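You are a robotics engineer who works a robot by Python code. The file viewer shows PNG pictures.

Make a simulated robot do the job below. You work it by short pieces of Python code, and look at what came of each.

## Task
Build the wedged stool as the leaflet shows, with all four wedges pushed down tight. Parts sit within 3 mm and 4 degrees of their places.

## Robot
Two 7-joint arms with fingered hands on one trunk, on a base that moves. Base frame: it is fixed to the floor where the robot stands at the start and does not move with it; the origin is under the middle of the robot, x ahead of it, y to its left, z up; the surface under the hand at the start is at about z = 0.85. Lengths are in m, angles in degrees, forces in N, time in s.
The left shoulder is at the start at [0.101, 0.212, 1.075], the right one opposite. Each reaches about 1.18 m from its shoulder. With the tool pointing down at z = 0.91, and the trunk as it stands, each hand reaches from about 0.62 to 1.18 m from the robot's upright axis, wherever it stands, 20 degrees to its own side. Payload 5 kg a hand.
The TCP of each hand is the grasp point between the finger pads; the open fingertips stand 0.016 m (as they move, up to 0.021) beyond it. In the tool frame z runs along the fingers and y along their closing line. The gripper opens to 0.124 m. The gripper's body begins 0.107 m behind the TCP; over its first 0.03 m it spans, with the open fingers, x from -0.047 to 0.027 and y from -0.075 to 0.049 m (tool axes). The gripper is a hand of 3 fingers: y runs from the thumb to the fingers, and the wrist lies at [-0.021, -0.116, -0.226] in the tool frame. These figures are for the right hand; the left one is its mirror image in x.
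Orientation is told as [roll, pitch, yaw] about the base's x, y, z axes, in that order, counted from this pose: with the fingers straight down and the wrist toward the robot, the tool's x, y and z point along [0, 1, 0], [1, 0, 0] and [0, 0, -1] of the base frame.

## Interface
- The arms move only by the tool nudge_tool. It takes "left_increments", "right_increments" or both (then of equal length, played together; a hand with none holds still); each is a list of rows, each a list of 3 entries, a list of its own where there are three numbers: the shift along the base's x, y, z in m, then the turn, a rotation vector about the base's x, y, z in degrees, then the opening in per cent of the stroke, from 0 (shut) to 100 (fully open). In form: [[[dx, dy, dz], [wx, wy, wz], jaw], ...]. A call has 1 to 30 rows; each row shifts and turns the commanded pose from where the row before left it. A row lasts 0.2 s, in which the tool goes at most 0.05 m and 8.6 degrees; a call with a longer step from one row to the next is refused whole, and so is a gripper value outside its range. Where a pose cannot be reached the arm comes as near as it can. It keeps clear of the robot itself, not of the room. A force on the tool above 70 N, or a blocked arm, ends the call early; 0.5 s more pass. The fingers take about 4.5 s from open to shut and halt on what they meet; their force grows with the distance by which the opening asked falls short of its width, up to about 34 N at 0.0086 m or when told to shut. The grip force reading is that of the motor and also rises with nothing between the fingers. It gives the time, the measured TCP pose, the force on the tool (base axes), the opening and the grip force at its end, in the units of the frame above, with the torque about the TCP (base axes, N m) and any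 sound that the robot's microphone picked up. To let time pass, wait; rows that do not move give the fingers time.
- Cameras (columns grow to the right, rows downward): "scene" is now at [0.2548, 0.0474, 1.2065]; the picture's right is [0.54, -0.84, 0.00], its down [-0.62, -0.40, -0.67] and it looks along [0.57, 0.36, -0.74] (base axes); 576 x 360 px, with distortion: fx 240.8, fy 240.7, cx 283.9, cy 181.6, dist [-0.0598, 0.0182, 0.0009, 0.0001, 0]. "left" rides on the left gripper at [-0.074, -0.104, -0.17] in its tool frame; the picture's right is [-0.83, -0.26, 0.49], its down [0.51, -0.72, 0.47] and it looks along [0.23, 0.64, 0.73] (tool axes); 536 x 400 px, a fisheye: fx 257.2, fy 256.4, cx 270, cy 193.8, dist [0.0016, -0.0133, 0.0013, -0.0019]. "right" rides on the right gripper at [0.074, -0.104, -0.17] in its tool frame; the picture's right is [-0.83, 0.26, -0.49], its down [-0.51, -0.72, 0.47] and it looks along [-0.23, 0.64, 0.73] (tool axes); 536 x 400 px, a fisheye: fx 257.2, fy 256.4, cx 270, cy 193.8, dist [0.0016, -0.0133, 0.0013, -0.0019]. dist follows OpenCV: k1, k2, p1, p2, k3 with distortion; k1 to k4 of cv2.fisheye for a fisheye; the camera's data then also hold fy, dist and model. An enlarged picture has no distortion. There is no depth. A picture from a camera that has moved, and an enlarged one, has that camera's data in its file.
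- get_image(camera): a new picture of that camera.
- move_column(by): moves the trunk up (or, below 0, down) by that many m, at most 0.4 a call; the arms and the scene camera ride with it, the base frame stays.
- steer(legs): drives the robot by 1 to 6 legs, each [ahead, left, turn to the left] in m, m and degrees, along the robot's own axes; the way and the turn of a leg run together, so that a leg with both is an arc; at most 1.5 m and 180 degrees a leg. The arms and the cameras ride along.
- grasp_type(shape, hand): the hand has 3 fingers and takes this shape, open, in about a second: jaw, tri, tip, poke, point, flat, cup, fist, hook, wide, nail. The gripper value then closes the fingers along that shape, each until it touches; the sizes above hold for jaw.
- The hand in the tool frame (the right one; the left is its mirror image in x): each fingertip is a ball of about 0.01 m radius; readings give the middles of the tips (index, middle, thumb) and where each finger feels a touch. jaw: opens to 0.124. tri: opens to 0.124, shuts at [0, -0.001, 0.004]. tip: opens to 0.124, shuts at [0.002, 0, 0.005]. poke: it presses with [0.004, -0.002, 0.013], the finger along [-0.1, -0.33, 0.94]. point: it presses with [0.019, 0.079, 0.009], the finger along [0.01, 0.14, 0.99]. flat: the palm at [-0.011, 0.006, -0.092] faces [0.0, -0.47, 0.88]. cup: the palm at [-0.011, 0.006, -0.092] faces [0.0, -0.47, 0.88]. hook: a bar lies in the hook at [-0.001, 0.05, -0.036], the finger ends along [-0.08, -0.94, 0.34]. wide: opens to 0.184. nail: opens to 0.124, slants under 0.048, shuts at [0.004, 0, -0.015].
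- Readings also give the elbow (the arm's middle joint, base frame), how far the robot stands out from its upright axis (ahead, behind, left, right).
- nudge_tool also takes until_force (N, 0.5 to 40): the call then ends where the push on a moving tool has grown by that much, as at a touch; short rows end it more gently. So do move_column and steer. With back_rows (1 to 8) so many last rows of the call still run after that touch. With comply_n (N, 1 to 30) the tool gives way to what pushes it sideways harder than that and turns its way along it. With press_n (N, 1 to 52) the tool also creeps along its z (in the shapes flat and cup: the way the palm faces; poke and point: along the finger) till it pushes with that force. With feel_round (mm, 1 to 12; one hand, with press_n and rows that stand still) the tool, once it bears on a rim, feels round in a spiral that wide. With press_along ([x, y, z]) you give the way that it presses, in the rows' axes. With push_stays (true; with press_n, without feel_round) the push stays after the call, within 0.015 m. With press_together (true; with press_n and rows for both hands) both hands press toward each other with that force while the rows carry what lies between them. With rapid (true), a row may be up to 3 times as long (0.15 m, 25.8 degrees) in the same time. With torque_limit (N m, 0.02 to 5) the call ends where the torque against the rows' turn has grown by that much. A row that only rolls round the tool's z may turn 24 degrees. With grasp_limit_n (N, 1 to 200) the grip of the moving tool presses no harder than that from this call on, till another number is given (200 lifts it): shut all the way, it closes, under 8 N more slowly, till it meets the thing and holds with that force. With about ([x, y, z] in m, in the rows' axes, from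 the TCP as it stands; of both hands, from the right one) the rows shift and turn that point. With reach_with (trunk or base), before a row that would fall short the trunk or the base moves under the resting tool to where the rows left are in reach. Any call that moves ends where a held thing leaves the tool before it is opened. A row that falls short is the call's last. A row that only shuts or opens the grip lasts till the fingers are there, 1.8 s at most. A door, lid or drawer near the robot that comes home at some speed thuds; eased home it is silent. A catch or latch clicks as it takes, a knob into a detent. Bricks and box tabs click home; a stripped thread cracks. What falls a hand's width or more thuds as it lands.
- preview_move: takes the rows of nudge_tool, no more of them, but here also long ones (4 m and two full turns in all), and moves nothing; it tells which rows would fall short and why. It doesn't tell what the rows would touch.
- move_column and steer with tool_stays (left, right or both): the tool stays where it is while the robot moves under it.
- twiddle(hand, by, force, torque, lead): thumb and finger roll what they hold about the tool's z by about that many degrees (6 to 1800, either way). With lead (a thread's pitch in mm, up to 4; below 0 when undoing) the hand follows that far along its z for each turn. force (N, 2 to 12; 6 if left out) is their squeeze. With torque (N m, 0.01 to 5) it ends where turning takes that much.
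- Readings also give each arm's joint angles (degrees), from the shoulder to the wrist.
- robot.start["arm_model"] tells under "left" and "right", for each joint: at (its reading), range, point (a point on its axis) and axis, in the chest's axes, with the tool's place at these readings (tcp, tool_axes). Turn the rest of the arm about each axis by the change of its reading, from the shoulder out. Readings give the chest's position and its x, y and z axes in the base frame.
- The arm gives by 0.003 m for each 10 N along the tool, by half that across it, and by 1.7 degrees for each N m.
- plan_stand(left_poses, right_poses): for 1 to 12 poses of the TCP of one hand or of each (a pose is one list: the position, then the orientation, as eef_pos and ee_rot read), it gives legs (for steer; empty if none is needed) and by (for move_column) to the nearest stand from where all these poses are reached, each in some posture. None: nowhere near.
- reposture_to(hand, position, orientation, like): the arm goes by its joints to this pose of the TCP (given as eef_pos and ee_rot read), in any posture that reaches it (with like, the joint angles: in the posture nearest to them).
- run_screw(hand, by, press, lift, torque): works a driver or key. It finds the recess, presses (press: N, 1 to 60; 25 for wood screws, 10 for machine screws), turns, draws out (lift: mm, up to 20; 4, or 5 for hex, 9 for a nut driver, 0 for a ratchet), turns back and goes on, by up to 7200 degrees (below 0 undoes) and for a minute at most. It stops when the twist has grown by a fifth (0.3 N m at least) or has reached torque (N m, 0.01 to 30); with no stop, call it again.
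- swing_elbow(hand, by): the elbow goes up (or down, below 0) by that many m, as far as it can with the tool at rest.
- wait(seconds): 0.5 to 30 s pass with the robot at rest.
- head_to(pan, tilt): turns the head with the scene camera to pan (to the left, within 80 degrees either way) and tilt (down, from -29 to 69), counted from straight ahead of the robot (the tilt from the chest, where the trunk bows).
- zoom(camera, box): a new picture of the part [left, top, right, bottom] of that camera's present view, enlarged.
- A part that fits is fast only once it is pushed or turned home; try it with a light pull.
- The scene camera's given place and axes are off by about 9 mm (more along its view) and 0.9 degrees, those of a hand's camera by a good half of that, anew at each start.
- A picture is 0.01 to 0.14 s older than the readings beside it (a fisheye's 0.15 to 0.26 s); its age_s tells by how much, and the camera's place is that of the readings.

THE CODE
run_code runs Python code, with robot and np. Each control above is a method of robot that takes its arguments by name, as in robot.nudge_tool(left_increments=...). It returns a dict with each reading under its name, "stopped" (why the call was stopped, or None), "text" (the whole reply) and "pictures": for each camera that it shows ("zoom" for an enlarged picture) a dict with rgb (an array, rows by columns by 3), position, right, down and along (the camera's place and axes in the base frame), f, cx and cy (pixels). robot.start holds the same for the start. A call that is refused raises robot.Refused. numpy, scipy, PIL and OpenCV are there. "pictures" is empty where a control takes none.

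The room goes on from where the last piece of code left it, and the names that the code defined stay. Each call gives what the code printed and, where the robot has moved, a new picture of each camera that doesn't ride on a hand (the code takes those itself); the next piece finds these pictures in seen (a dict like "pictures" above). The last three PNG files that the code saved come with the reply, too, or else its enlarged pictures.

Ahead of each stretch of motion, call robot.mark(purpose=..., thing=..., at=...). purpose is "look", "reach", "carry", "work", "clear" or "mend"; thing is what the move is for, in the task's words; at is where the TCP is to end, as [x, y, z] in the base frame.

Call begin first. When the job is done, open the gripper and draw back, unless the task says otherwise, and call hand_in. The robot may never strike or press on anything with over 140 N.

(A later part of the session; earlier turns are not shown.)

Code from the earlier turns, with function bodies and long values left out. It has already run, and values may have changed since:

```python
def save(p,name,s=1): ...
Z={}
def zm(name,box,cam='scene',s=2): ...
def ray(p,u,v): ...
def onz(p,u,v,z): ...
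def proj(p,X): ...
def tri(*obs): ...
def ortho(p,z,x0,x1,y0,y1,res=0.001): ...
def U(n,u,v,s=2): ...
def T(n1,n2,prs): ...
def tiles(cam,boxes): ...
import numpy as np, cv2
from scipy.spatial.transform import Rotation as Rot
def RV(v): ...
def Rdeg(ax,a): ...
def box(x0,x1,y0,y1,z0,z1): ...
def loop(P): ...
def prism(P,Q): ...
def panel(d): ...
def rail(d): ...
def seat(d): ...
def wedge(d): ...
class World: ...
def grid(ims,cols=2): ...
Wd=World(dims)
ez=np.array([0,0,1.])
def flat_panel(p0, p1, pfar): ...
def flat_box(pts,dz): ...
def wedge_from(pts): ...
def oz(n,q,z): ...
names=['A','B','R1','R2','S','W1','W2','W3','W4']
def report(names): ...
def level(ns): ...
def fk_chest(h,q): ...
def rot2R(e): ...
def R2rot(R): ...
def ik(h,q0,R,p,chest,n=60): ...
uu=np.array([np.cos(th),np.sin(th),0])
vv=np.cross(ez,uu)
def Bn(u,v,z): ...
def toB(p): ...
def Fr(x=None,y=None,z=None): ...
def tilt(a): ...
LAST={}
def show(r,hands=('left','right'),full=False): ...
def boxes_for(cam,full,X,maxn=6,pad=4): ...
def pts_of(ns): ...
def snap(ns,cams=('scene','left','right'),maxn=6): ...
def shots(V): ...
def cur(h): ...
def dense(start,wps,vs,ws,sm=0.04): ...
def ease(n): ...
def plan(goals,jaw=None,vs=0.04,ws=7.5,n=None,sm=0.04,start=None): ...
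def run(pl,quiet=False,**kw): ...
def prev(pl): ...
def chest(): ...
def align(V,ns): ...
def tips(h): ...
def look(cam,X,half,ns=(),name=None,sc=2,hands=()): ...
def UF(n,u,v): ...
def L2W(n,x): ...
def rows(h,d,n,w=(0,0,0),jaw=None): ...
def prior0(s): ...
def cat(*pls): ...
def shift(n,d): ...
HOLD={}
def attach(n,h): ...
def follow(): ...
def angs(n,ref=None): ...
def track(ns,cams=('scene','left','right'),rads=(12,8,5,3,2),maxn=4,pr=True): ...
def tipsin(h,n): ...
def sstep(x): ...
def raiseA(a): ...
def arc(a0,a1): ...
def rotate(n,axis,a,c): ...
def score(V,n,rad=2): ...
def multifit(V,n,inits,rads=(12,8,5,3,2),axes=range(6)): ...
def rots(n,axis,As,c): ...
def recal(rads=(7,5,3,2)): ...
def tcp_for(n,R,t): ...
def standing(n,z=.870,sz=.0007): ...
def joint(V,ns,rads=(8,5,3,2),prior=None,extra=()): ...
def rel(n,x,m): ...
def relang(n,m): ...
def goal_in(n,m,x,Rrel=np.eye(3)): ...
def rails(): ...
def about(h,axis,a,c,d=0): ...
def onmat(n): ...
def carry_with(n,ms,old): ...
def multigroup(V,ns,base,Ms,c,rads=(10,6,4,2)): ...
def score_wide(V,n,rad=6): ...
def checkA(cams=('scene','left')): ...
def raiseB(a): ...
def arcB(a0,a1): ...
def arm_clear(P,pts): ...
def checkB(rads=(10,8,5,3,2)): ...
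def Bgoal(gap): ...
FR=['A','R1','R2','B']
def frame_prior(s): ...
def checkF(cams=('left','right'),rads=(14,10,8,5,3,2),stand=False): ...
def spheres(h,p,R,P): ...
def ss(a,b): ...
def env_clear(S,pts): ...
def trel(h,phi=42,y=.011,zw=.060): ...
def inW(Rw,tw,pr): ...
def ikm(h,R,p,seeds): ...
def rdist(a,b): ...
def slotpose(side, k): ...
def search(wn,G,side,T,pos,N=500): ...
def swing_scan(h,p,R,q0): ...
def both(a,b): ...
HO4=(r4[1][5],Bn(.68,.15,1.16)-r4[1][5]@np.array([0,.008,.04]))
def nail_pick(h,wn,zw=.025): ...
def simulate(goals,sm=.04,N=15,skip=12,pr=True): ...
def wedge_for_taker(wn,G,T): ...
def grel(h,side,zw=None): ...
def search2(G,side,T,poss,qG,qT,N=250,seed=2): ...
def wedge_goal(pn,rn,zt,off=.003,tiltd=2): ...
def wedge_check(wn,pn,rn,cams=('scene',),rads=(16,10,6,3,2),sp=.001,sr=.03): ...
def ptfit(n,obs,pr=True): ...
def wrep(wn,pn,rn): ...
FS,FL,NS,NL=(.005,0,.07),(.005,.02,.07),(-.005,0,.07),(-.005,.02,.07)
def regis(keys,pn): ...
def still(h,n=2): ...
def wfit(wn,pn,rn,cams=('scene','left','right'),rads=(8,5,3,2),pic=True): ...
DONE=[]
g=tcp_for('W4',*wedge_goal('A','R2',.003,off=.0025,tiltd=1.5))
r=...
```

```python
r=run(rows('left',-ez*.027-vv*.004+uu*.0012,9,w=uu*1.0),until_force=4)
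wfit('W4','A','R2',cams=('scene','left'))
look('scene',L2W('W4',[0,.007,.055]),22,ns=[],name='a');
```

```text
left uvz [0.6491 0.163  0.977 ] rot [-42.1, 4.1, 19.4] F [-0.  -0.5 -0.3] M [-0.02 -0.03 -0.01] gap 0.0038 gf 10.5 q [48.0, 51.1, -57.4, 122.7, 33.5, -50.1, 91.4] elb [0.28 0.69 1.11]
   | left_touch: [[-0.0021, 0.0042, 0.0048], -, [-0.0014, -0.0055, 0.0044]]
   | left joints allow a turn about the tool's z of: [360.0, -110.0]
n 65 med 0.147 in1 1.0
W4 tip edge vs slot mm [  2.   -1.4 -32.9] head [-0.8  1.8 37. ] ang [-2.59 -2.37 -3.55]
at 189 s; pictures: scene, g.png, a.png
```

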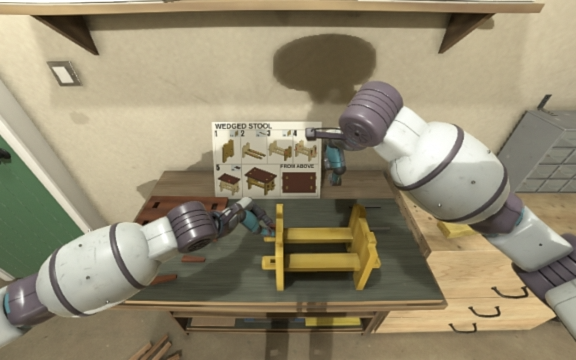

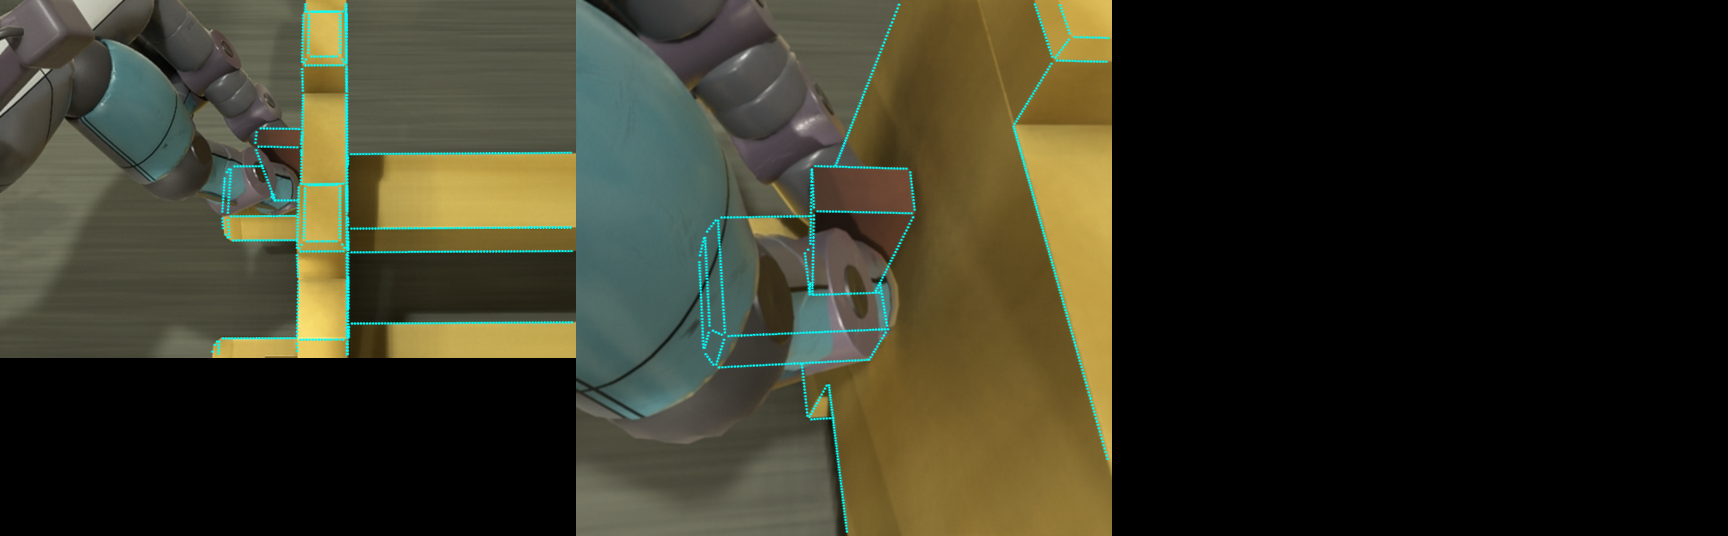

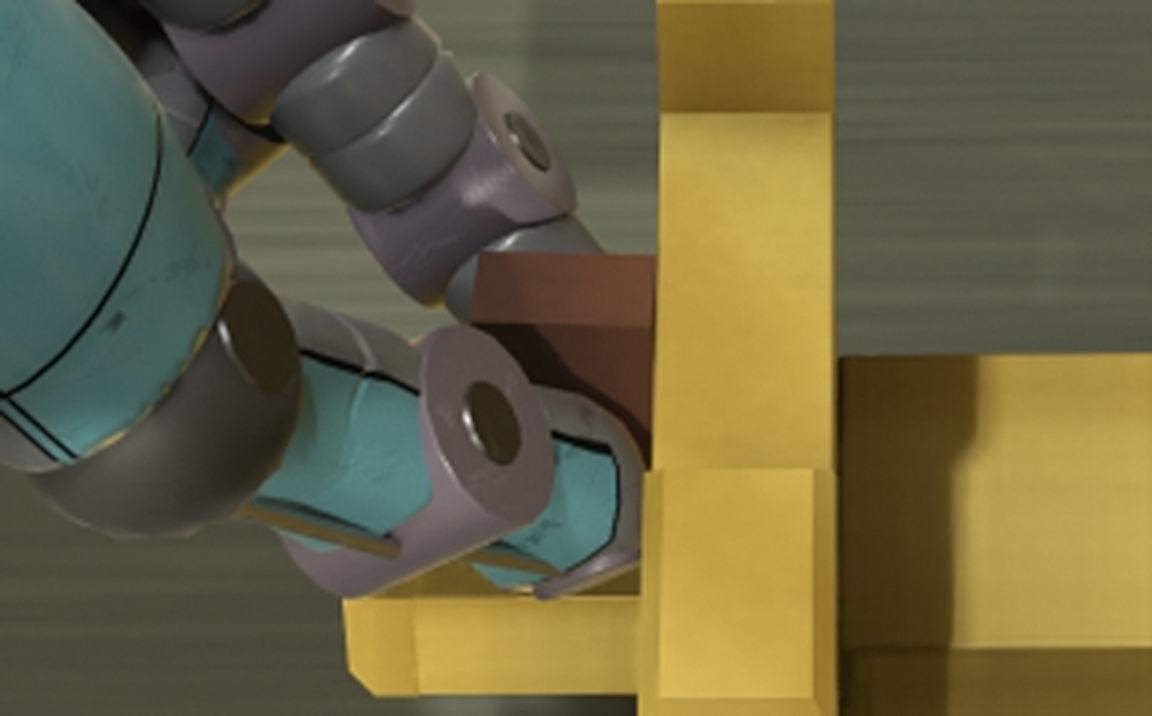

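```python
r=run(rows('left',-ez*.003,2),until_force=3,quiet=True)
robot.mark(purpose='clear',thing='wedge',at=(cur('left')[0]+vv*.05+ez*.06).tolist())
r=run(rows('left',[0,0,0],1,jaw=24))
HOLD.pop('W4',None)
Wd.obj['W4']=slotpose('left',1)
look('scene',L2W('W4',[0,.007,.055]),22,ns=['W4','A','R2'],name='a');look('left',L2W('W4',[0,.007,.055]),50,ns=['W4','A','R2'],name='b')
track(['W1','W2','W3'],('scene',))
gp=inW(*Wd.obj['W1'],grel('right','index'));tp=inW(*HO4,trel('left'));gh=inW(*HO4,grel('right','index'))
for g in (gp,tp,gh): print(toB(g[0]),R2rot(g[1]),toB(g[1][:,2]),toB(g[1][:,1]))
```

```text
left uvz [0.648  0.1623 0.9751] rot [-42.1, 4.1, 19.4] F [ 0.7 -0.1 -0.1] M [-0.03  0.02  0.02] gap 0.0317 gf 0.0 q [47.8, 51.0, -57.5, 122.5, 33.3, -49.9, 91.3] elb [0.28 0.68 1.11]
   | left_mean force: [0.09, -0.04, 0.08]
   | right_mean force: [0.04, -0.04, -0.18]
   | left joints allow a turn about the tool's z of: [360.0, -110.0]
n 132 med 0.124 in1 0.939
W1 uvz [0.6214 0.3669 0.8658] moved mm [ 5.4  1.4 -9.2] deg [7.63 0.53 4.73] abs [-60.79  65.98  71.04]
W2 uvz [0.5688 0.4413 0.8622] moved mm [  7.1   4.7 -12.8] deg [10.7   2.62  7.03] abs [-70.55  54.86  86.14]
W3 uvz [0.5648 0.6311 0.875 ] moved mm [0. 0. 0.] deg [0. 0. 0.] abs [ 119.53   15.25 -119.53]
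[0.6157 0.3896 0.8573] [7.5382 1.2834 9.1211] [-0.0148  0.1322 -0.9911] [ 0.9982 -0.0563 -0.0224]
[0.6795 0.1727 1.1671] [-89.059   42.602   37.7903] [ 0.4195 -0.9077 -0.0121] [ 0.6647  0.3162 -0.6769]
[0.6866 0.1368 1.1433] [ 36.5309 -32.6051 -16.1781] [ 0.6647  0.3162 -0.6769] [ 0.7401 -0.4023  0.5388]
at 192 s; pictures: scene, a.png, b.png
```

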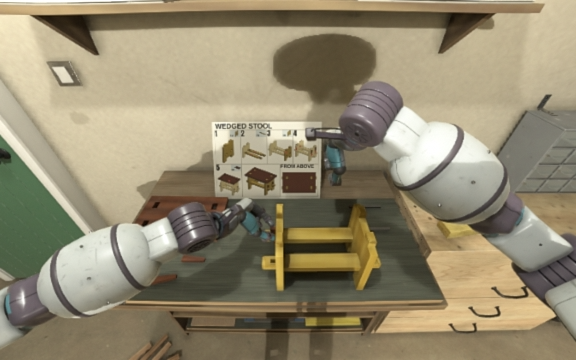

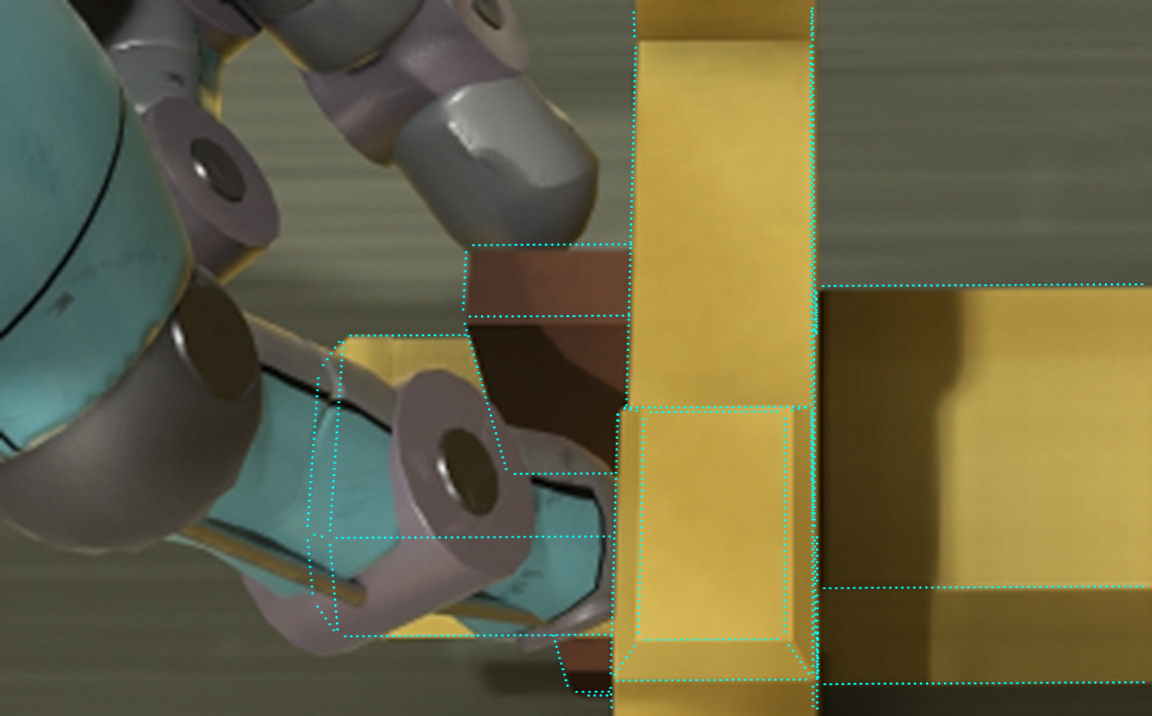

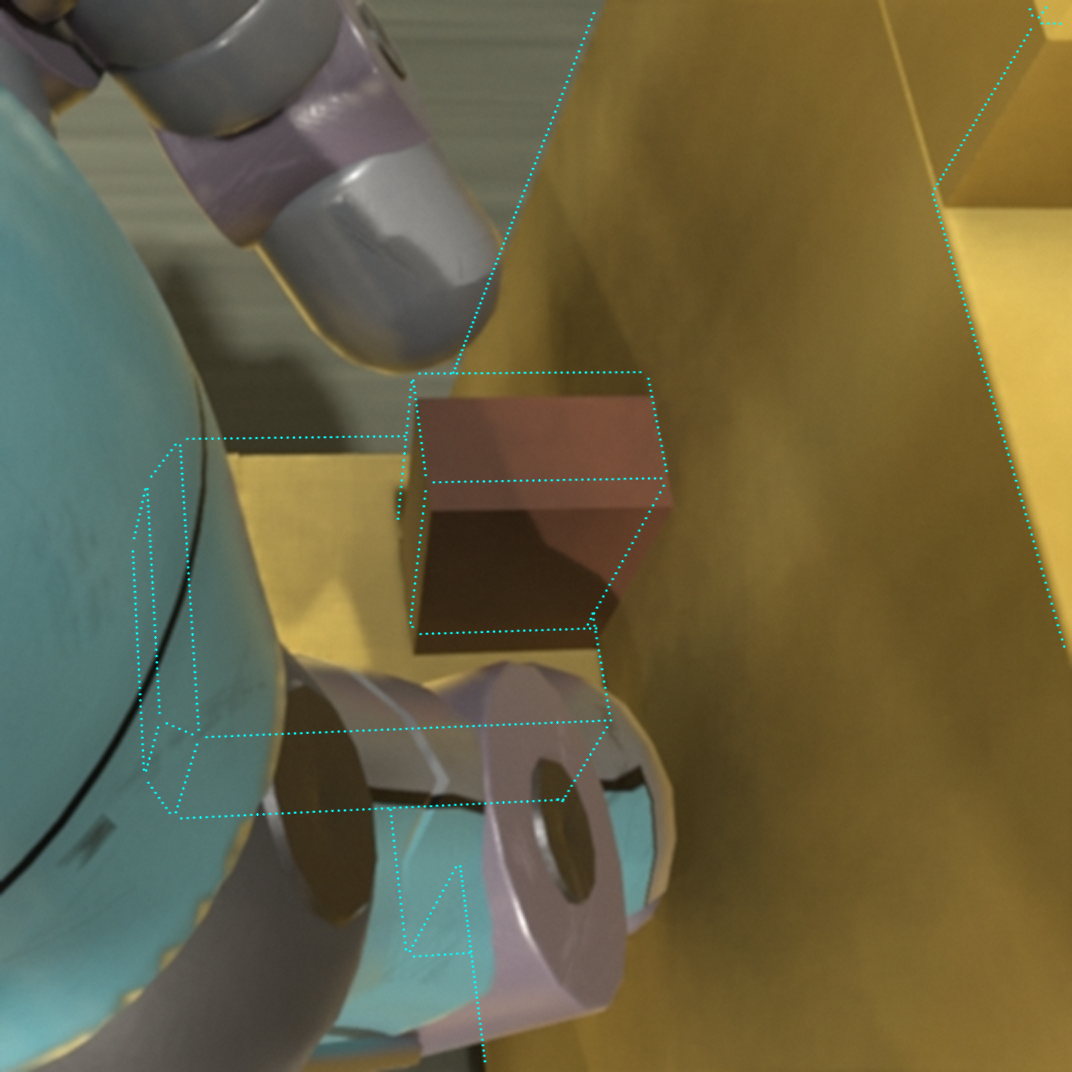

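```python
DONE=['W4']
def flat(wn,cams=('scene',),rads=(10,6,4,2)):
    R,t=Wd.obj[wn];sg=np.sign(R[2,0]);z=R[:,2]*[1,1,0];z/=np.linalg.norm(z);Wd.obj[wn]=(Fr(x=sg*ez,z=z),np.array([t[0],t[1],.875]))
    V=snap([wn],cams,1);Wd.fit([(V,names)],[('obj',wn,(0,1,5))],rads=rads);print(wn,toB(Wd.obj[wn][1]),np.round(toB(Wd.obj[wn][0].T),2).tolist());return V
for wn,d,w in (('W1',[5.4,1.4,-9.2],[7.63,.53,4.73]),('W2',[7.1,4.7,-12.8],[10.7,2.62,7.03])):
    R,t=Wd.obj[wn];Wd.obj[wn]=(Rot.from_rotvec(-np.radians(Bn(*w))).as_matrix()@R,t-Bn(*d)/1000)
V=flat('W1')+flat('W2');save(grid([Wd.draw(p,names,1) for p in V],2),'g.png')
gp=inW(*Wd.obj['W1'],grel('right','index'));print(toB(gp[0]),R2rot(gp[1]))
wait_l=(tp[0]-tp[1][:,2]*.12,tp[1]);print(toB(wait_l[0]))
swing_scan('right',*gp,LAST['right_joint angles']);print();swing_scan('right',*cur('right'),LAST['right_joint angles'])
```

```text
n 72 med 0.067 in1 0.958
W1 [0.6159 0.3655 0.875 ] [[0.0, 0.0, -1.0], [-0.99, 0.14, 0.0], [0.14, 0.99, 0.0]]
n 58 med 0.096 in1 0.914
W2 [0.5616 0.4364 0.875 ] [[0.0, 0.0, -1.0], [-0.99, -0.13, 0.0], [-0.13, 0.99, 0.0]]
[0.6121 0.3873 0.8635] [0.     0.     4.3404]
[0.6291 0.2816 1.1686]
   [0.19 0.09 0.94] [ 24. -20. -42.  92. -34. -89.  45.] 0.101
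   [0.26 0.03 0.94] [ 33. -12. -53.  92. -22. -96.  57.] 0.063
   [ 0.33 -0.01  0.97] [ 43.  -6. -63.  92.  -9. -99.  69.] 0.025
   [ 0.4  -0.04  1.02] [ 54.  -2. -74.  92.   4. -99.  81.] -0.012
   [ 0.43 -0.05  1.05] [ 59.  -0. -80.  92.  10. -99.  87.] -0.025
   [ 0.48 -0.06  1.12] [ 71.   0. -92.  92.  23. -95.  99.] -0.023
   [ 0.52 -0.05  1.2 ] [  82.   -1. -104.   92.   34.  -89.  110.] 0.004
   [ 0.54 -0.01  1.28] [  93.   -5. -116.   92.   45.  -81.  120.] 0.047
   [0.53 0.04 1.36] [ 104.  -12. -128.   92.   55.  -71.  129.] 0.086
   [0.5  0.1  1.43] [ 114.  -21. -138.   92.   64.  -59.  136.] 0.126

   [ 0.37 -0.19  1.  ] [  47.   13.  -19.  121.   13. -115.   25.] 0.043
   [ 0.39 -0.27  1.05] [  53.   24.  -28.  121.   25. -110.   38.] 0.074
   [ 0.4  -0.34  1.11] [  60.   34.  -40.  121.   34. -104.   50.] 0.117
   [ 0.4  -0.39  1.19] [ 71.  42. -54. 121.  42. -96.  59.] 0.151
   [ 0.41 -0.41  1.23] [ 77.  45. -62. 121.  45. -93.  63.] 0.167
   [ 0.41 -0.43  1.3 ] [ 90.  48. -78. 121.  50. -85.  70.] 0.167
   [ 0.41 -0.43  1.37] [104.  49. -94. 121.  54. -77.  77.] 0.167
   [ 0.41 -0.42  1.45] [ 118.   47. -110.  121.   57.  -69.   83.] 0.167
   [ 0.41 -0.39  1.53] [ 130.   42. -126.  121.   60.  -59.   89.] 0.167
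   [ 0.4  -0.34  1.6 ] [ 141.   34. -140.  121.   62.  -48.   97.] 0.167
at 192 s; pictures: g.png
```

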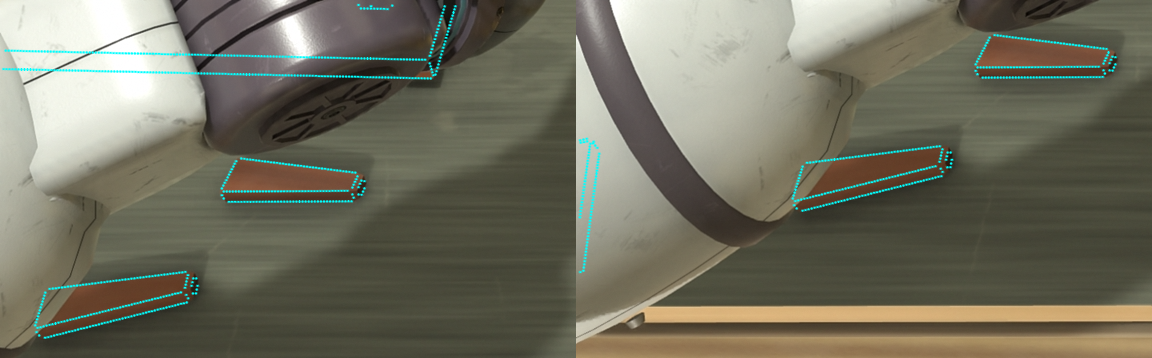

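```python
robot.mark(purpose='reach',thing='wedge',at=gp[0].tolist())
r=robot.swing_elbow(hand='right',by=.22);show(r,['right'])
pL,RL=cur('left')
goals={'left':[(pL-RL[:,2]*.07,RL),(Bn(.68,.42,1.12),None),(Bn(.66,.56,1.17),tp[1])],
       'right':[(Bn(.68,.12,1.14),None),(Bn(.63,.30,1.09),None),(gp[0]+ez*.11,gp[1]),(gp[0]+ez*.044,gp[1])]}
simulate(goals,N=25);pl=plan(goals,jaw={'right':20,'left':26});prev(pl);print(len(pl['left_increments']))
```

```text
right uvz [ 0.7013 -0.0009  1.1296] rot [-0.4, -0.3, 12.5] F [-0.7 -0.7  0. ] M [0.02 0.01 0.01] gap 0.0295 gf 0.1 q [103.1, 48.9, -93.0, 120.7, 54.0, -77.5, 76.2] elb [ 0.41 -0.43  1.37]
   | left_touch: [-, -, [-0.0051, -0.0299, 0.0166]]
L err 0.000 fingers 0.005 arm 0.067 table 0.148 leaflet 0.243 | R err 0.000 fingers 0.058 arm 0.044 table 0.116 leaflet 0.242 | hands 0.101 {'left': [51, 96, -60, 112, 160, -18, 46], 'right': [87, -1, -104, 95, 39, -90, 111]}
19 rows: every row is in reach
left fingertips at the last pose, as now bent (base frame): [[0.544, 0.696, 1.153], [0.482, 0.727, 1.163], [0.513, 0.674, 1.186]]
right fingertips at the last pose, as now bent (base frame): [[0.539, 0.515, 0.922], [0.51, 0.496, 0.964], [0.488, 0.511, 0.923]]
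19
at 195 s; pictures: scene
```

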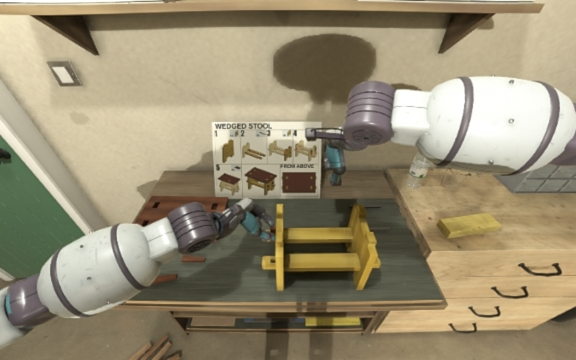

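```python
from scipy.spatial.transform import Slerp
def mixR(A,B,s): return Slerp([0,1],Rot.from_matrix([A,B]))(s).as_matrix()
simulate({'left':[(pL-RL[:,2]*.07,RL),wait_l,tp]},N=25)
for s,pos in ((.5,(.66,.56,1.15)),(.3,(.66,.56,1.12)),(.6,(.72,.56,1.15))):
    goals['left']=[(pL-RL[:,2]*.07,RL),(Bn(.67,.42,1.1),None),(Bn(*pos),mixR(RL,tp[1],s))]
    simulate(goals,N=25);simulate({'left':goals['left']+[wait_l,tp]},N=40)
```

```text
L err 0.000 fingers 0.005 arm 0.067 table 0.148 leaflet 0.243 | R err 0.000 fingers 0.093 arm 0.168 table 0.338 leaflet 0.273 | hands 0.133 {'left': [39, 48, -36, 132, 35, -52, 152], 'right': [103, 49, -93, 121, 54, -78, 76]}
L err 0.000 fingers 0.005 arm 0.067 table 0.148 leaflet 0.243 | R err 0.000 fingers 0.058 arm 0.044 table 0.116 leaflet 0.242 | hands 0.050 {'left': [50, 93, -53, 107, 135, -28, 37], 'right': [87, -1, -104, 95, 39, -90, 111]}
L err 0.000 fingers 0.005 arm 0.067 table 0.148 leaflet 0.243 | R err 0.000 fingers 0.093 arm 0.168 table 0.338 leaflet 0.273 | hands 0.133 {'left': [49, 55, -49, 132, 31, -47, 163], 'right': [103, 49, -93, 121, 54, -78, 76]}
L err 0.000 fingers 0.005 arm 0.067 table 0.148 leaflet 0.243 | R err 0.000 fingers 0.058 arm 0.044 table 0.116 leaflet 0.242 | hands 0.032 {'left': [50, 91, -52, 106, 127, -30, 31], 'right': [87, -1, -104, 95, 39, -90, 111]}
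L err 0.000 fingers 0.005 arm 0.067 table 0.148 leaflet 0.243 | R err 0.000 fingers 0.093 arm 0.168 table 0.338 leaflet 0.273 | hands 0.133 {'left': [50, 55, -50, 132, 31, -47, 164], 'right': [103, 49, -93, 121, 54, -78, 76]}
L err 0.000 fingers 0.005 arm 0.067 table 0.148 leaflet 0.243 | R err 0.000 fingers 0.058 arm 0.044 table 0.116 leaflet 0.242 | hands 0.066 {'left': [50, 85, -49, 100, 128, -32, 49], 'right': [87, -1, -104, 95, 39, -90, 111]}
L err 0.000 fingers 0.005 arm 0.067 table 0.148 leaflet 0.243 | R err 0.000 fingers 0.093 arm 0.168 table 0.338 leaflet 0.273 | hands 0.133 {'left': [51, 56, -51, 132, 30, -46, 165], 'right': [103, 49, -93, 121, 54, -78, 76]}
at 195 s; pictures: none, as the robot has not moved
```

```python
goals['left']=[(pL-RL[:,2]*.07,RL),(Bn(.69,.42,1.11),None),(Bn(.72,.57,1.16),mixR(RL,tp[1],.7))]
goals['right'][-1]=(gp[0]+ez*.046,gp[1])
simulate(goals,N=25)
r=run(plan(goals,jaw={'right':20,'left':26}))
def armclear(h,dp=(0,0,0)):
    p,R=cur(h);p=p+np.array(dp);q,e,P=ik(h,LAST[h+'_joint angles'],R,p,chest(),8);ec=env_clear(spheres(h,p,R,P),pts_of(FR)[::2]);print(h,'frame',ec[0][12:].min().round(3),'table',ec[1][12:].min().round(3),'leaflet',ec[2].min().round(3))
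armclear('right');armclear('right',-ez*.04)
```

```text
L err 0.000 fingers 0.005 arm 0.067 table 0.148 leaflet 0.243 | R err 0.000 fingers 0.058 arm 0.046 table 0.118 leaflet 0.243 | hands 0.081 {'left': [49, 86, -48, 100, 133, -30, 51], 'right': [87, -1, -104, 95, 39, -90, 111]}
left uvz [0.72   0.5707 1.1577] rot [-74.6, 29.8, 35.9] F [0.7 0.1 0.5] M [-0.01  0.01 -0.03] gap 0.0332 gf 0.1 q [49.9, 86.0, -49.1, 99.8, 132.4, -30.4, 51.2] elb [0.13 0.81 1.33]
right uvz [0.6116 0.3866 0.9093] rot [0.2, 0.1, 4.4] F [-0.9  0.2 -0.6] M [ 0.02 -0.02 -0.03] gap 0.0252 gf 0.0 q [87.3, -1.2, -104.2, 95.0, 39.6, -90.3, 111.3] elb [ 0.53 -0.05  1.24]
   | left joints allow a turn about the tool's z of: [10.0, -140.0]
   | right joints allow a turn about the tool's z of: [80.0, -80.0]
right frame 0.045 table 0.117 leaflet 0.243
right frame 0.017 table 0.077 leaflet 0.224
at 198 s; pictures: scene
```

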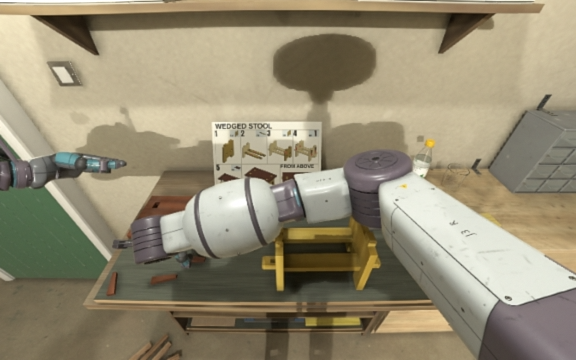

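```python
r=robot.swing_elbow(hand='right',by=.07);show(r,['right']);armclear('right',-ez*.04)
V=flat('W1',('right',),rads=(24,16,10,6,3,2));print(tipsin('right','W1'))
look('right',L2W('W1',[0,.007,.035]),90,ns=['W1','S','W2'],name='a',hands=('right',));
```

```text
right uvz [0.6119 0.3863 0.9092] rot [0.2, 0.1, 4.4] F [-0.2 -0.8 -0.6] M [-0.01  0.    0.01] gap 0.0252 gf 0.1 q [94.8, -3.6, -111.7, 95.0, 46.4, -84.5, 117.6] elb [ 0.54 -0.03  1.29]
right frame 0.043 table 0.077 leaflet 0.224
n 186 med 0.305 in1 1.0
W1 [0.6167 0.364  0.875 ] [[0.0, 0.0, -1.0], [-0.99, 0.14, 0.0], [0.14, 0.99, 0.0]]
[[-0.0488 -0.0133  0.0261]
 [-0.0917  0.0133  0.0087]
 [-0.0498  0.0308  0.0237]]
at 199 s; pictures: scene, a.png
```

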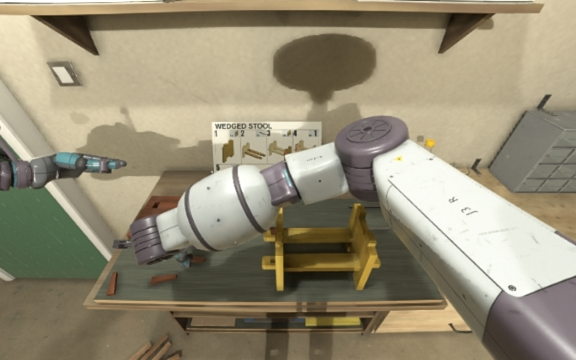

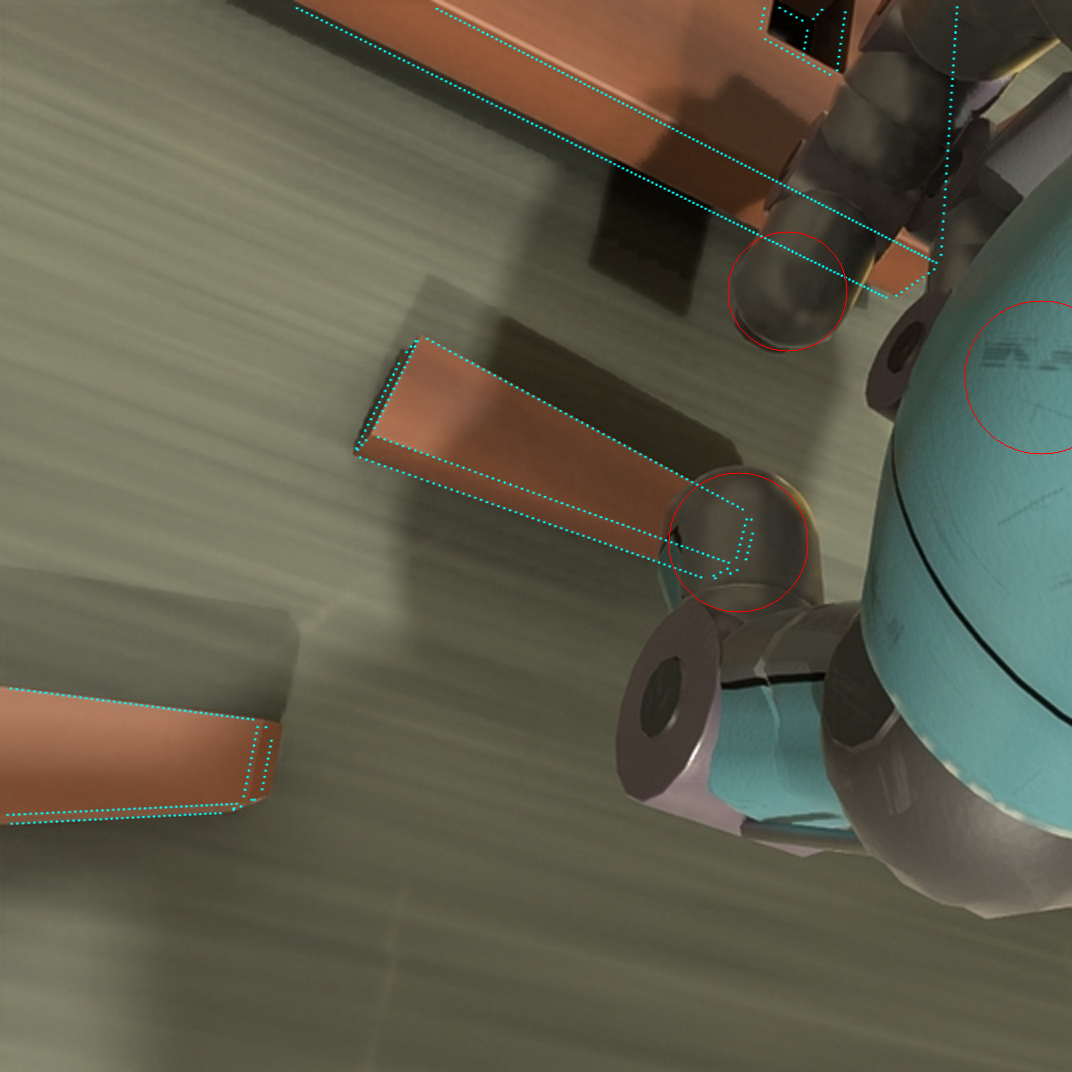

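```python
r=nail_pick('right','W1')
shift('W1',ez*.031);V=track(['W1'],('right',),rads=(24,16,10,6,3,2),maxn=1);attach('W1','right');print(tipsin('right','W1'))
look('right',L2W('W1',[0,.007,.035]),70,ns=['W1'],name='a',hands=('right',));
gh=tcp_for('W1',*HO4);print(toB(gh[0]),R2rot(gh[1]))
goals={'right':[(cur('right')[0]+ez*.07,None),(Bn(.64,.30,1.11),None),gh],'left':[(Bn(.68,.52,1.17),None),(Bn(.61,.36,1.17),tp[1]),(tp[0]-tp[1][:,2]*.055,tp[1])]}
simulate(goals,N=25);pl=plan(goals);prev(pl)
```

```text
right uvz [0.6122 0.3885 0.8665] rot [0.3, 0.0, 4.4] F [-1.8 -0.4  2.2] M [-0.01 -0.12 -0.03] gap 0.025 gf 0.1 q [83.8, -1.5, -105.7, 91.9, 36.0, -88.1, 111.3] elb [ 0.52 -0.05  1.21]
   | left_mean force: [0.29, 0.01, -0.13]
   | right_mean force: [-0.13, -0.13, 0.66]
   | right_touch: [[0.0039, 0.0612, -0.0338], -, -]
   | right joints allow a turn about the tool's z of: [80.0, -80.0]
[[-0.0055 -0.0142  0.0281]
 [-0.0489  0.0135  0.0108]
 [-0.0071  0.0309  0.0259]]
right uvz [0.6138 0.3878 0.8651] rot [0.3, 0.1, 4.4] F [-0.1 -0.4  2.1] M [ 0.03 -0.01  0.  ] gap 0.0087 gf 5.4 q [83.7, -1.5, -105.7, 91.8, 36.0, -88.0, 111.2] elb [ 0.52 -0.05  1.21]
   | left_mean force: [0.07, -0.05, -0.22]
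   | right_mean force: [0.16, -0.9, 3.88]
   | right_touch: [[0.0058, 0.0045, -0.0107], -, [0.0042, -0.009, -0.0154]]
   | right joints allow a turn about the tool's z of: [80.0, -80.0]
right uvz [0.614  0.3883 0.8943] rot [0.3, 0.1, 4.4] F [-0.1  0.4 -1.2] M [-0.01 -0.01 -0.01] gap 0.0085 gf 4.8 q [85.1, -1.0, -103.5, 93.9, 37.4, -90.2, 110.2] elb [ 0.52 -0.05  1.22]
   | right_touch: [[0.0047, 0.0055, -0.0136], -, [0.0036, -0.0089, -0.0148]]
   | right joints allow a turn about the tool's z of: [80.0, -80.0]
[[0.0063, 0.0134, -0.0147], [-0.0127, -0.0043, -0.0682], [0.0025, -0.0167, -0.0155]]
n 146 med 0.189 in1 0.774
W1 uvz [0.6211 0.3628 0.9015] moved mm [ 4.4 -1.2 -4.5] deg [-0.99  1.49  2.25] abs [-65.16  73.73  65.56]
[[-0.0082 -0.0038  0.0301]
 [-0.0608  0.0158  0.0105]
 [-0.0082  0.0264  0.0275]]
[0.682  0.1397 1.1468] [ 39.6259 -32.2067 -19.1796]
L err 0.000 fingers 0.119 arm 0.174 table 0.254 leaflet 0.325 | R err 0.000 fingers 0.064 arm 0.029 table 0.102 leaflet 0.234 | hands 0.052 {'left': [50, 66, -52, 134, 32, -39, 168], 'right': [93, 35, -103, 132, -4, -97, 134]}
15 rows: every row is in reach
left fingertips at the last pose, as now bent (base frame): [[0.613, 0.365, 1.15], [0.551, 0.395, 1.161], [0.581, 0.342, 1.185]]
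right fingertips at the last pose, as now bent (base frame): [[0.638, 0.277, 1.167], [0.593, 0.241, 1.184], [0.613, 0.281, 1.151]]
at 205 s; pictures: scene, a.png
```

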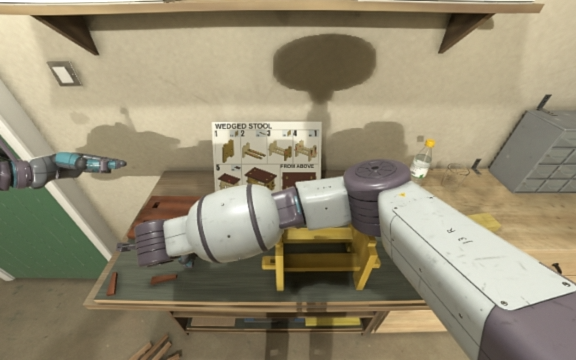

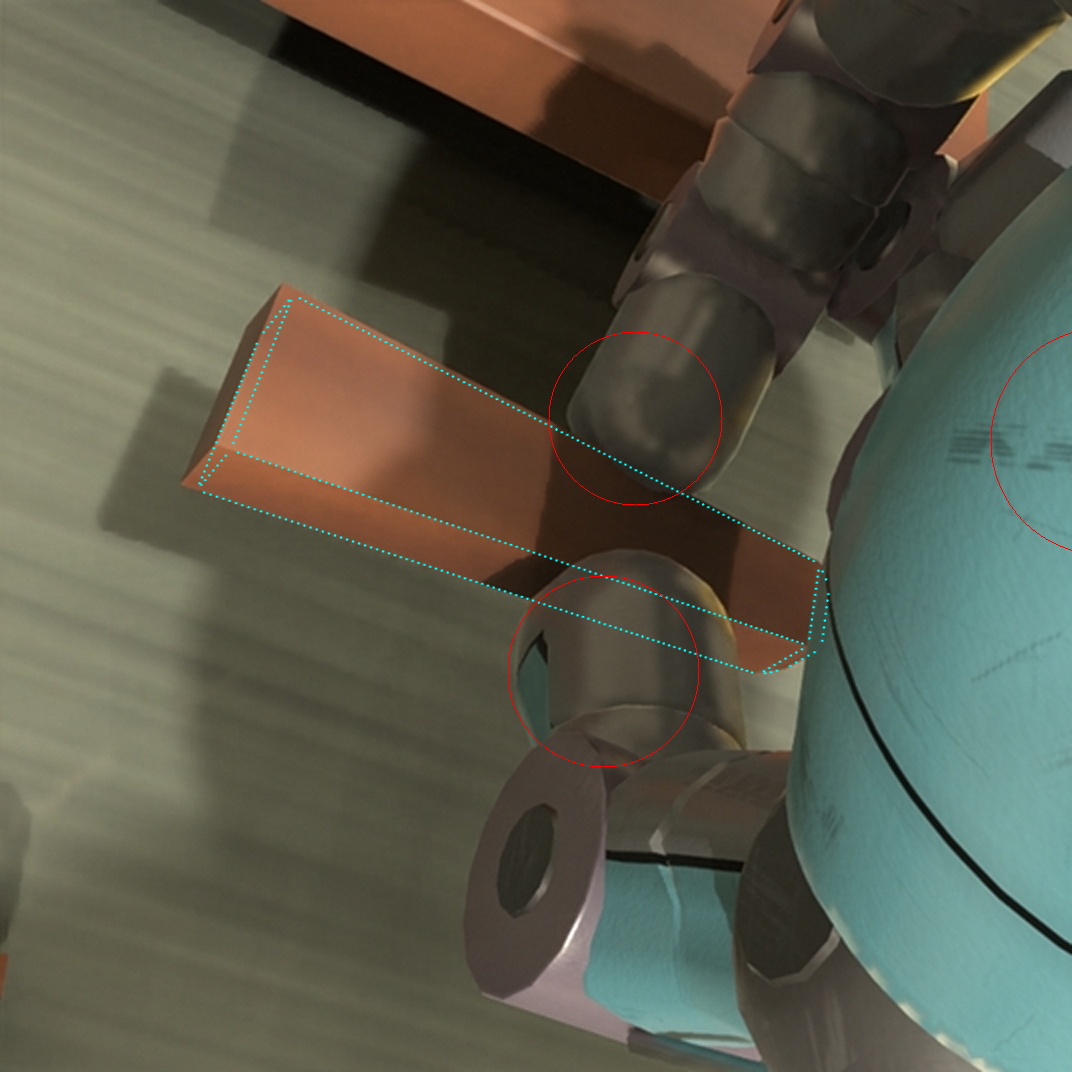

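```python
gh=inW(*HO4,grel('right','index'));goals['right'][-1]=gh
robot.mark(purpose='carry',thing='wedge',at=gh[0].tolist())
def settle(pl,n=2): return {k:v+[[[0,0,0],[0,0,0],v[-1][2]]]*n for k,v in pl.items()}
r=run(settle(plan(goals,vs=.035)))
p,R=cur('right');pr_,Rr_=grel('right','index');Rw=R@Rr_.T;Wd.obj['W1']=(Rw,p-Rw@pr_);attach('W1','right')
wedge_for_taker('W1','right','left')
X=L2W('W1',[0,.007,.04]);save(np.hstack([look('right',X,70,ns=['W1'],sc=1),look('left',X,60,ns=['W1'],sc=1)]),'a.png');look('scene',X,40,ns=['W1'],name='b');print(tipsin('right','W1'),tipsin('left','W1'))
```

```text
right uvz [0.6869 0.1356 1.1462] rot [36.3, -32.5, -15.9] F [-0.3 -0.3 -0.3] M [ 0.02 -0.    0.  ] gap 0.0069 gf 5.1 q [94.1, 35.8, -103.2, 131.8, -2.3, -94.9, 131.0] elb [ 0.48 -0.34  1.31]
left uvz [0.658  0.2222 1.1675] rot [-88.8, 42.5, 37.9] F [-0.5  0.2 -0.4] M [ 0.02 -0.01 -0.03] gap 0.0332 gf 0.0 q [37.2, 58.6, -36.0, 134.2, 37.3, -44.9, 155.8] elb [0.21 0.73 1.13]
   | left_mean force: [0.07, -0.08, 0.26]
   | right_mean force: [-0.11, -0.12, 0.57]
   | right_touch: [[0.0053, 0.0043, -0.0141], -, [0.004, -0.0081, -0.0146]]
   | left joints allow a turn about the tool's z of: [360.0, -130.0]
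   | right joints allow a turn about the tool's z of: [50.0, -360.0]
n 238 med 0.148 in1 0.962
n 78 med 0.392 in1 0.897
taker sees offset mm [-0.5  3.3 -0.5]
[[-0.0047 -0.0081  0.029 ]
 [-0.0598  0.0079  0.0101]
 [-0.0059  0.0202  0.0267]] [[ 0.0284  0.0402  0.1046]
 [-0.0007  0.0923  0.143 ]
 [-0.0242  0.0439  0.1047]]
at 209 s; pictures: scene, a.png, b.png
```

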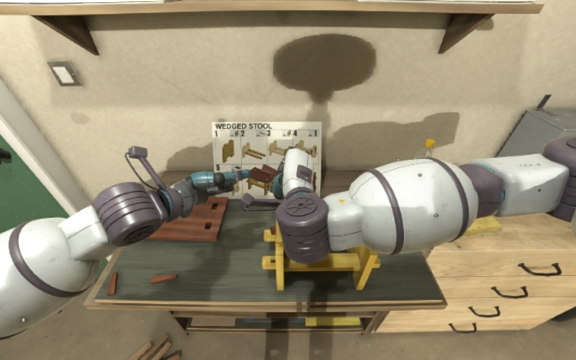

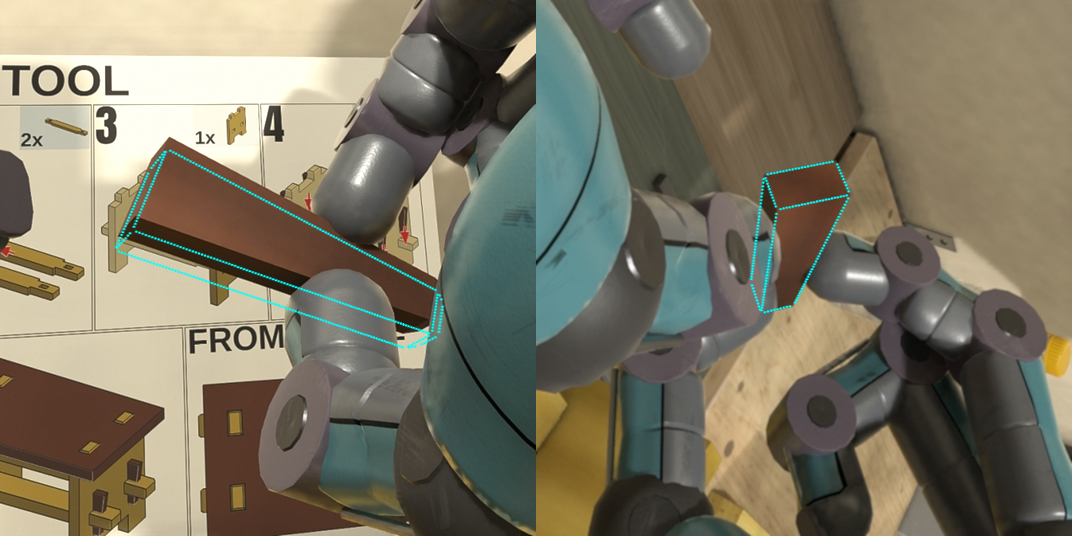

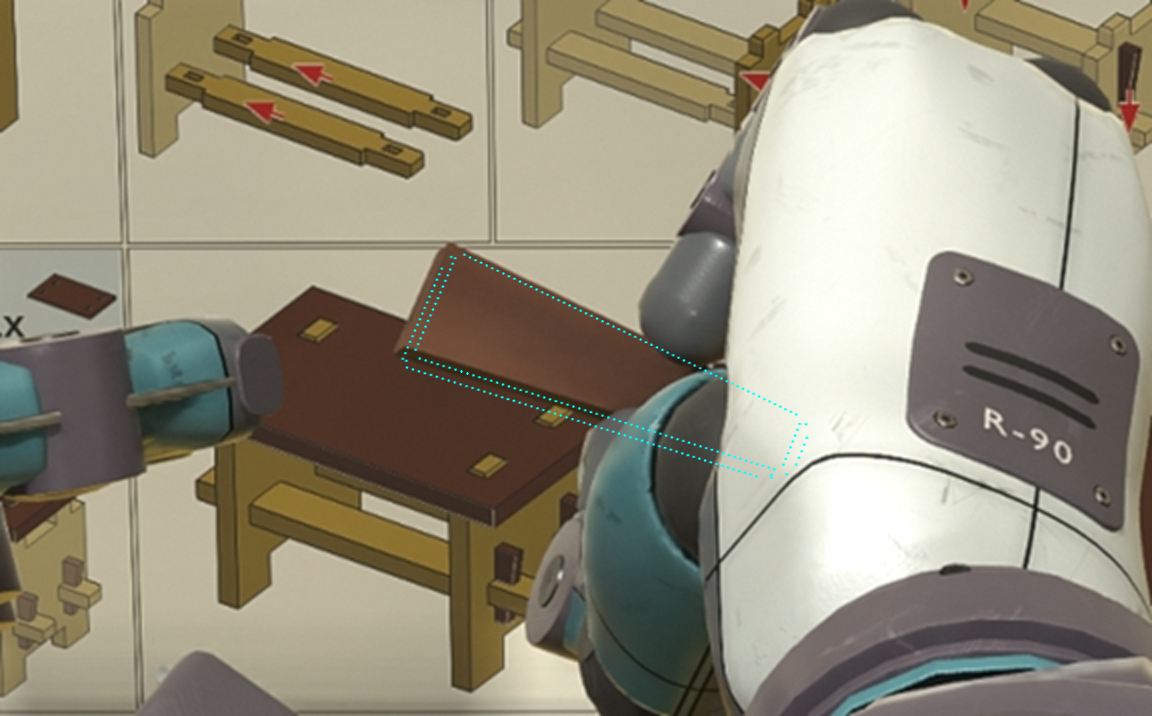

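```python
g=inW(*Wd.obj['W1'],trel('left'))
robot.mark(purpose='reach',thing='wedge',at=g[0].tolist())
r=run(plan({'left':[g]},vs=.02));print(tipsin('left','W1'))
r=run(rows('left',[0,0,0],3,jaw=0),grasp_limit_n=10);show(r,['right']);print(tipsin('left','W1'))
X=L2W('W1',[0,.007,.04]);save(np.hstack([look('right',X,70,ns=['W1'],sc=1),look('left',X,60,ns=['W1'],sc=1)]),'a.png');look('scene',X,40,ns=['W1'],name='b');
```

```text
left uvz [0.6762 0.1719 1.1634] rot [-91.0, 44.2, 37.8] F [-0.6  0.4  0. ] M [-0.   -0.01  0.  ] gap 0.0332 gf 0.2 q [35.3, 44.8, -32.5, 132.2, 33.3, -53.9, 152.3] elb [0.24 0.66 1.05]
   | right_touch: [[0.005, 0.0051, -0.0134], -, [0.0038, -0.0083, -0.0142]]
   | left joints allow a turn about the tool's z of: [360.0, -60.0]
[[ 0.0276  0.0106  0.0598]
 [-0.002   0.0635  0.0969]
 [-0.0251  0.0132  0.0609]]
left uvz [0.6766 0.1716 1.1646] rot [-91.2, 44.2, 37.7] F [-0.5 -0.1  0. ] M [-0.    0.04 -0.02] gap 0.0061 gf 10.4 q [35.3, 44.9, -32.5, 132.2, 33.3, -53.9, 152.3] elb [0.24 0.66 1.05]
   | left_mean force: [0.07, 0.02, 0.1]
   | left_touch: [[-0.0034, 0.0038, 0.0047], -, [-0.0008, -0.007, 0.0033]]
   | right_mean force: [0.0, 0.17, -0.07]
   | right_touch: [[0.0044, 0.0055, -0.0128], -, [0.0034, -0.0089, -0.0136]]
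   | left joints allow a turn about the tool's z of: [360.0, -60.0]
right uvz [0.6869 0.1356 1.146 ] rot [36.2, -32.5, -15.9] F [ 0.3  1.  -0.4] M [-0.02 -0.05  0.  ] gap 0.0066 gf 5.0 q [94.2, 35.8, -103.1, 131.8, -2.3, -95.0, 130.9] elb [ 0.48 -0.34  1.31]
   | left_mean force: [0.07, 0.02, 0.1]
   | left_touch: [[-0.0034, 0.0038, 0.0047], -, [-0.0008, -0.007, 0.0033]]
   | right_mean force: [0.0, 0.17, -0.07]
   | right_touch: [[0.0044, 0.0055, -0.0128], -, [0.0034, -0.0089, -0.0136]]
   | left joints allow a turn about the tool's z of: [360.0, -60.0]
[[ 0.0117  0.0077  0.0615]
 [-0.0029  0.0681  0.1051]
 [-0.0147  0.0128  0.0608]]
at 213 s; pictures: scene, a.png, b.png
```

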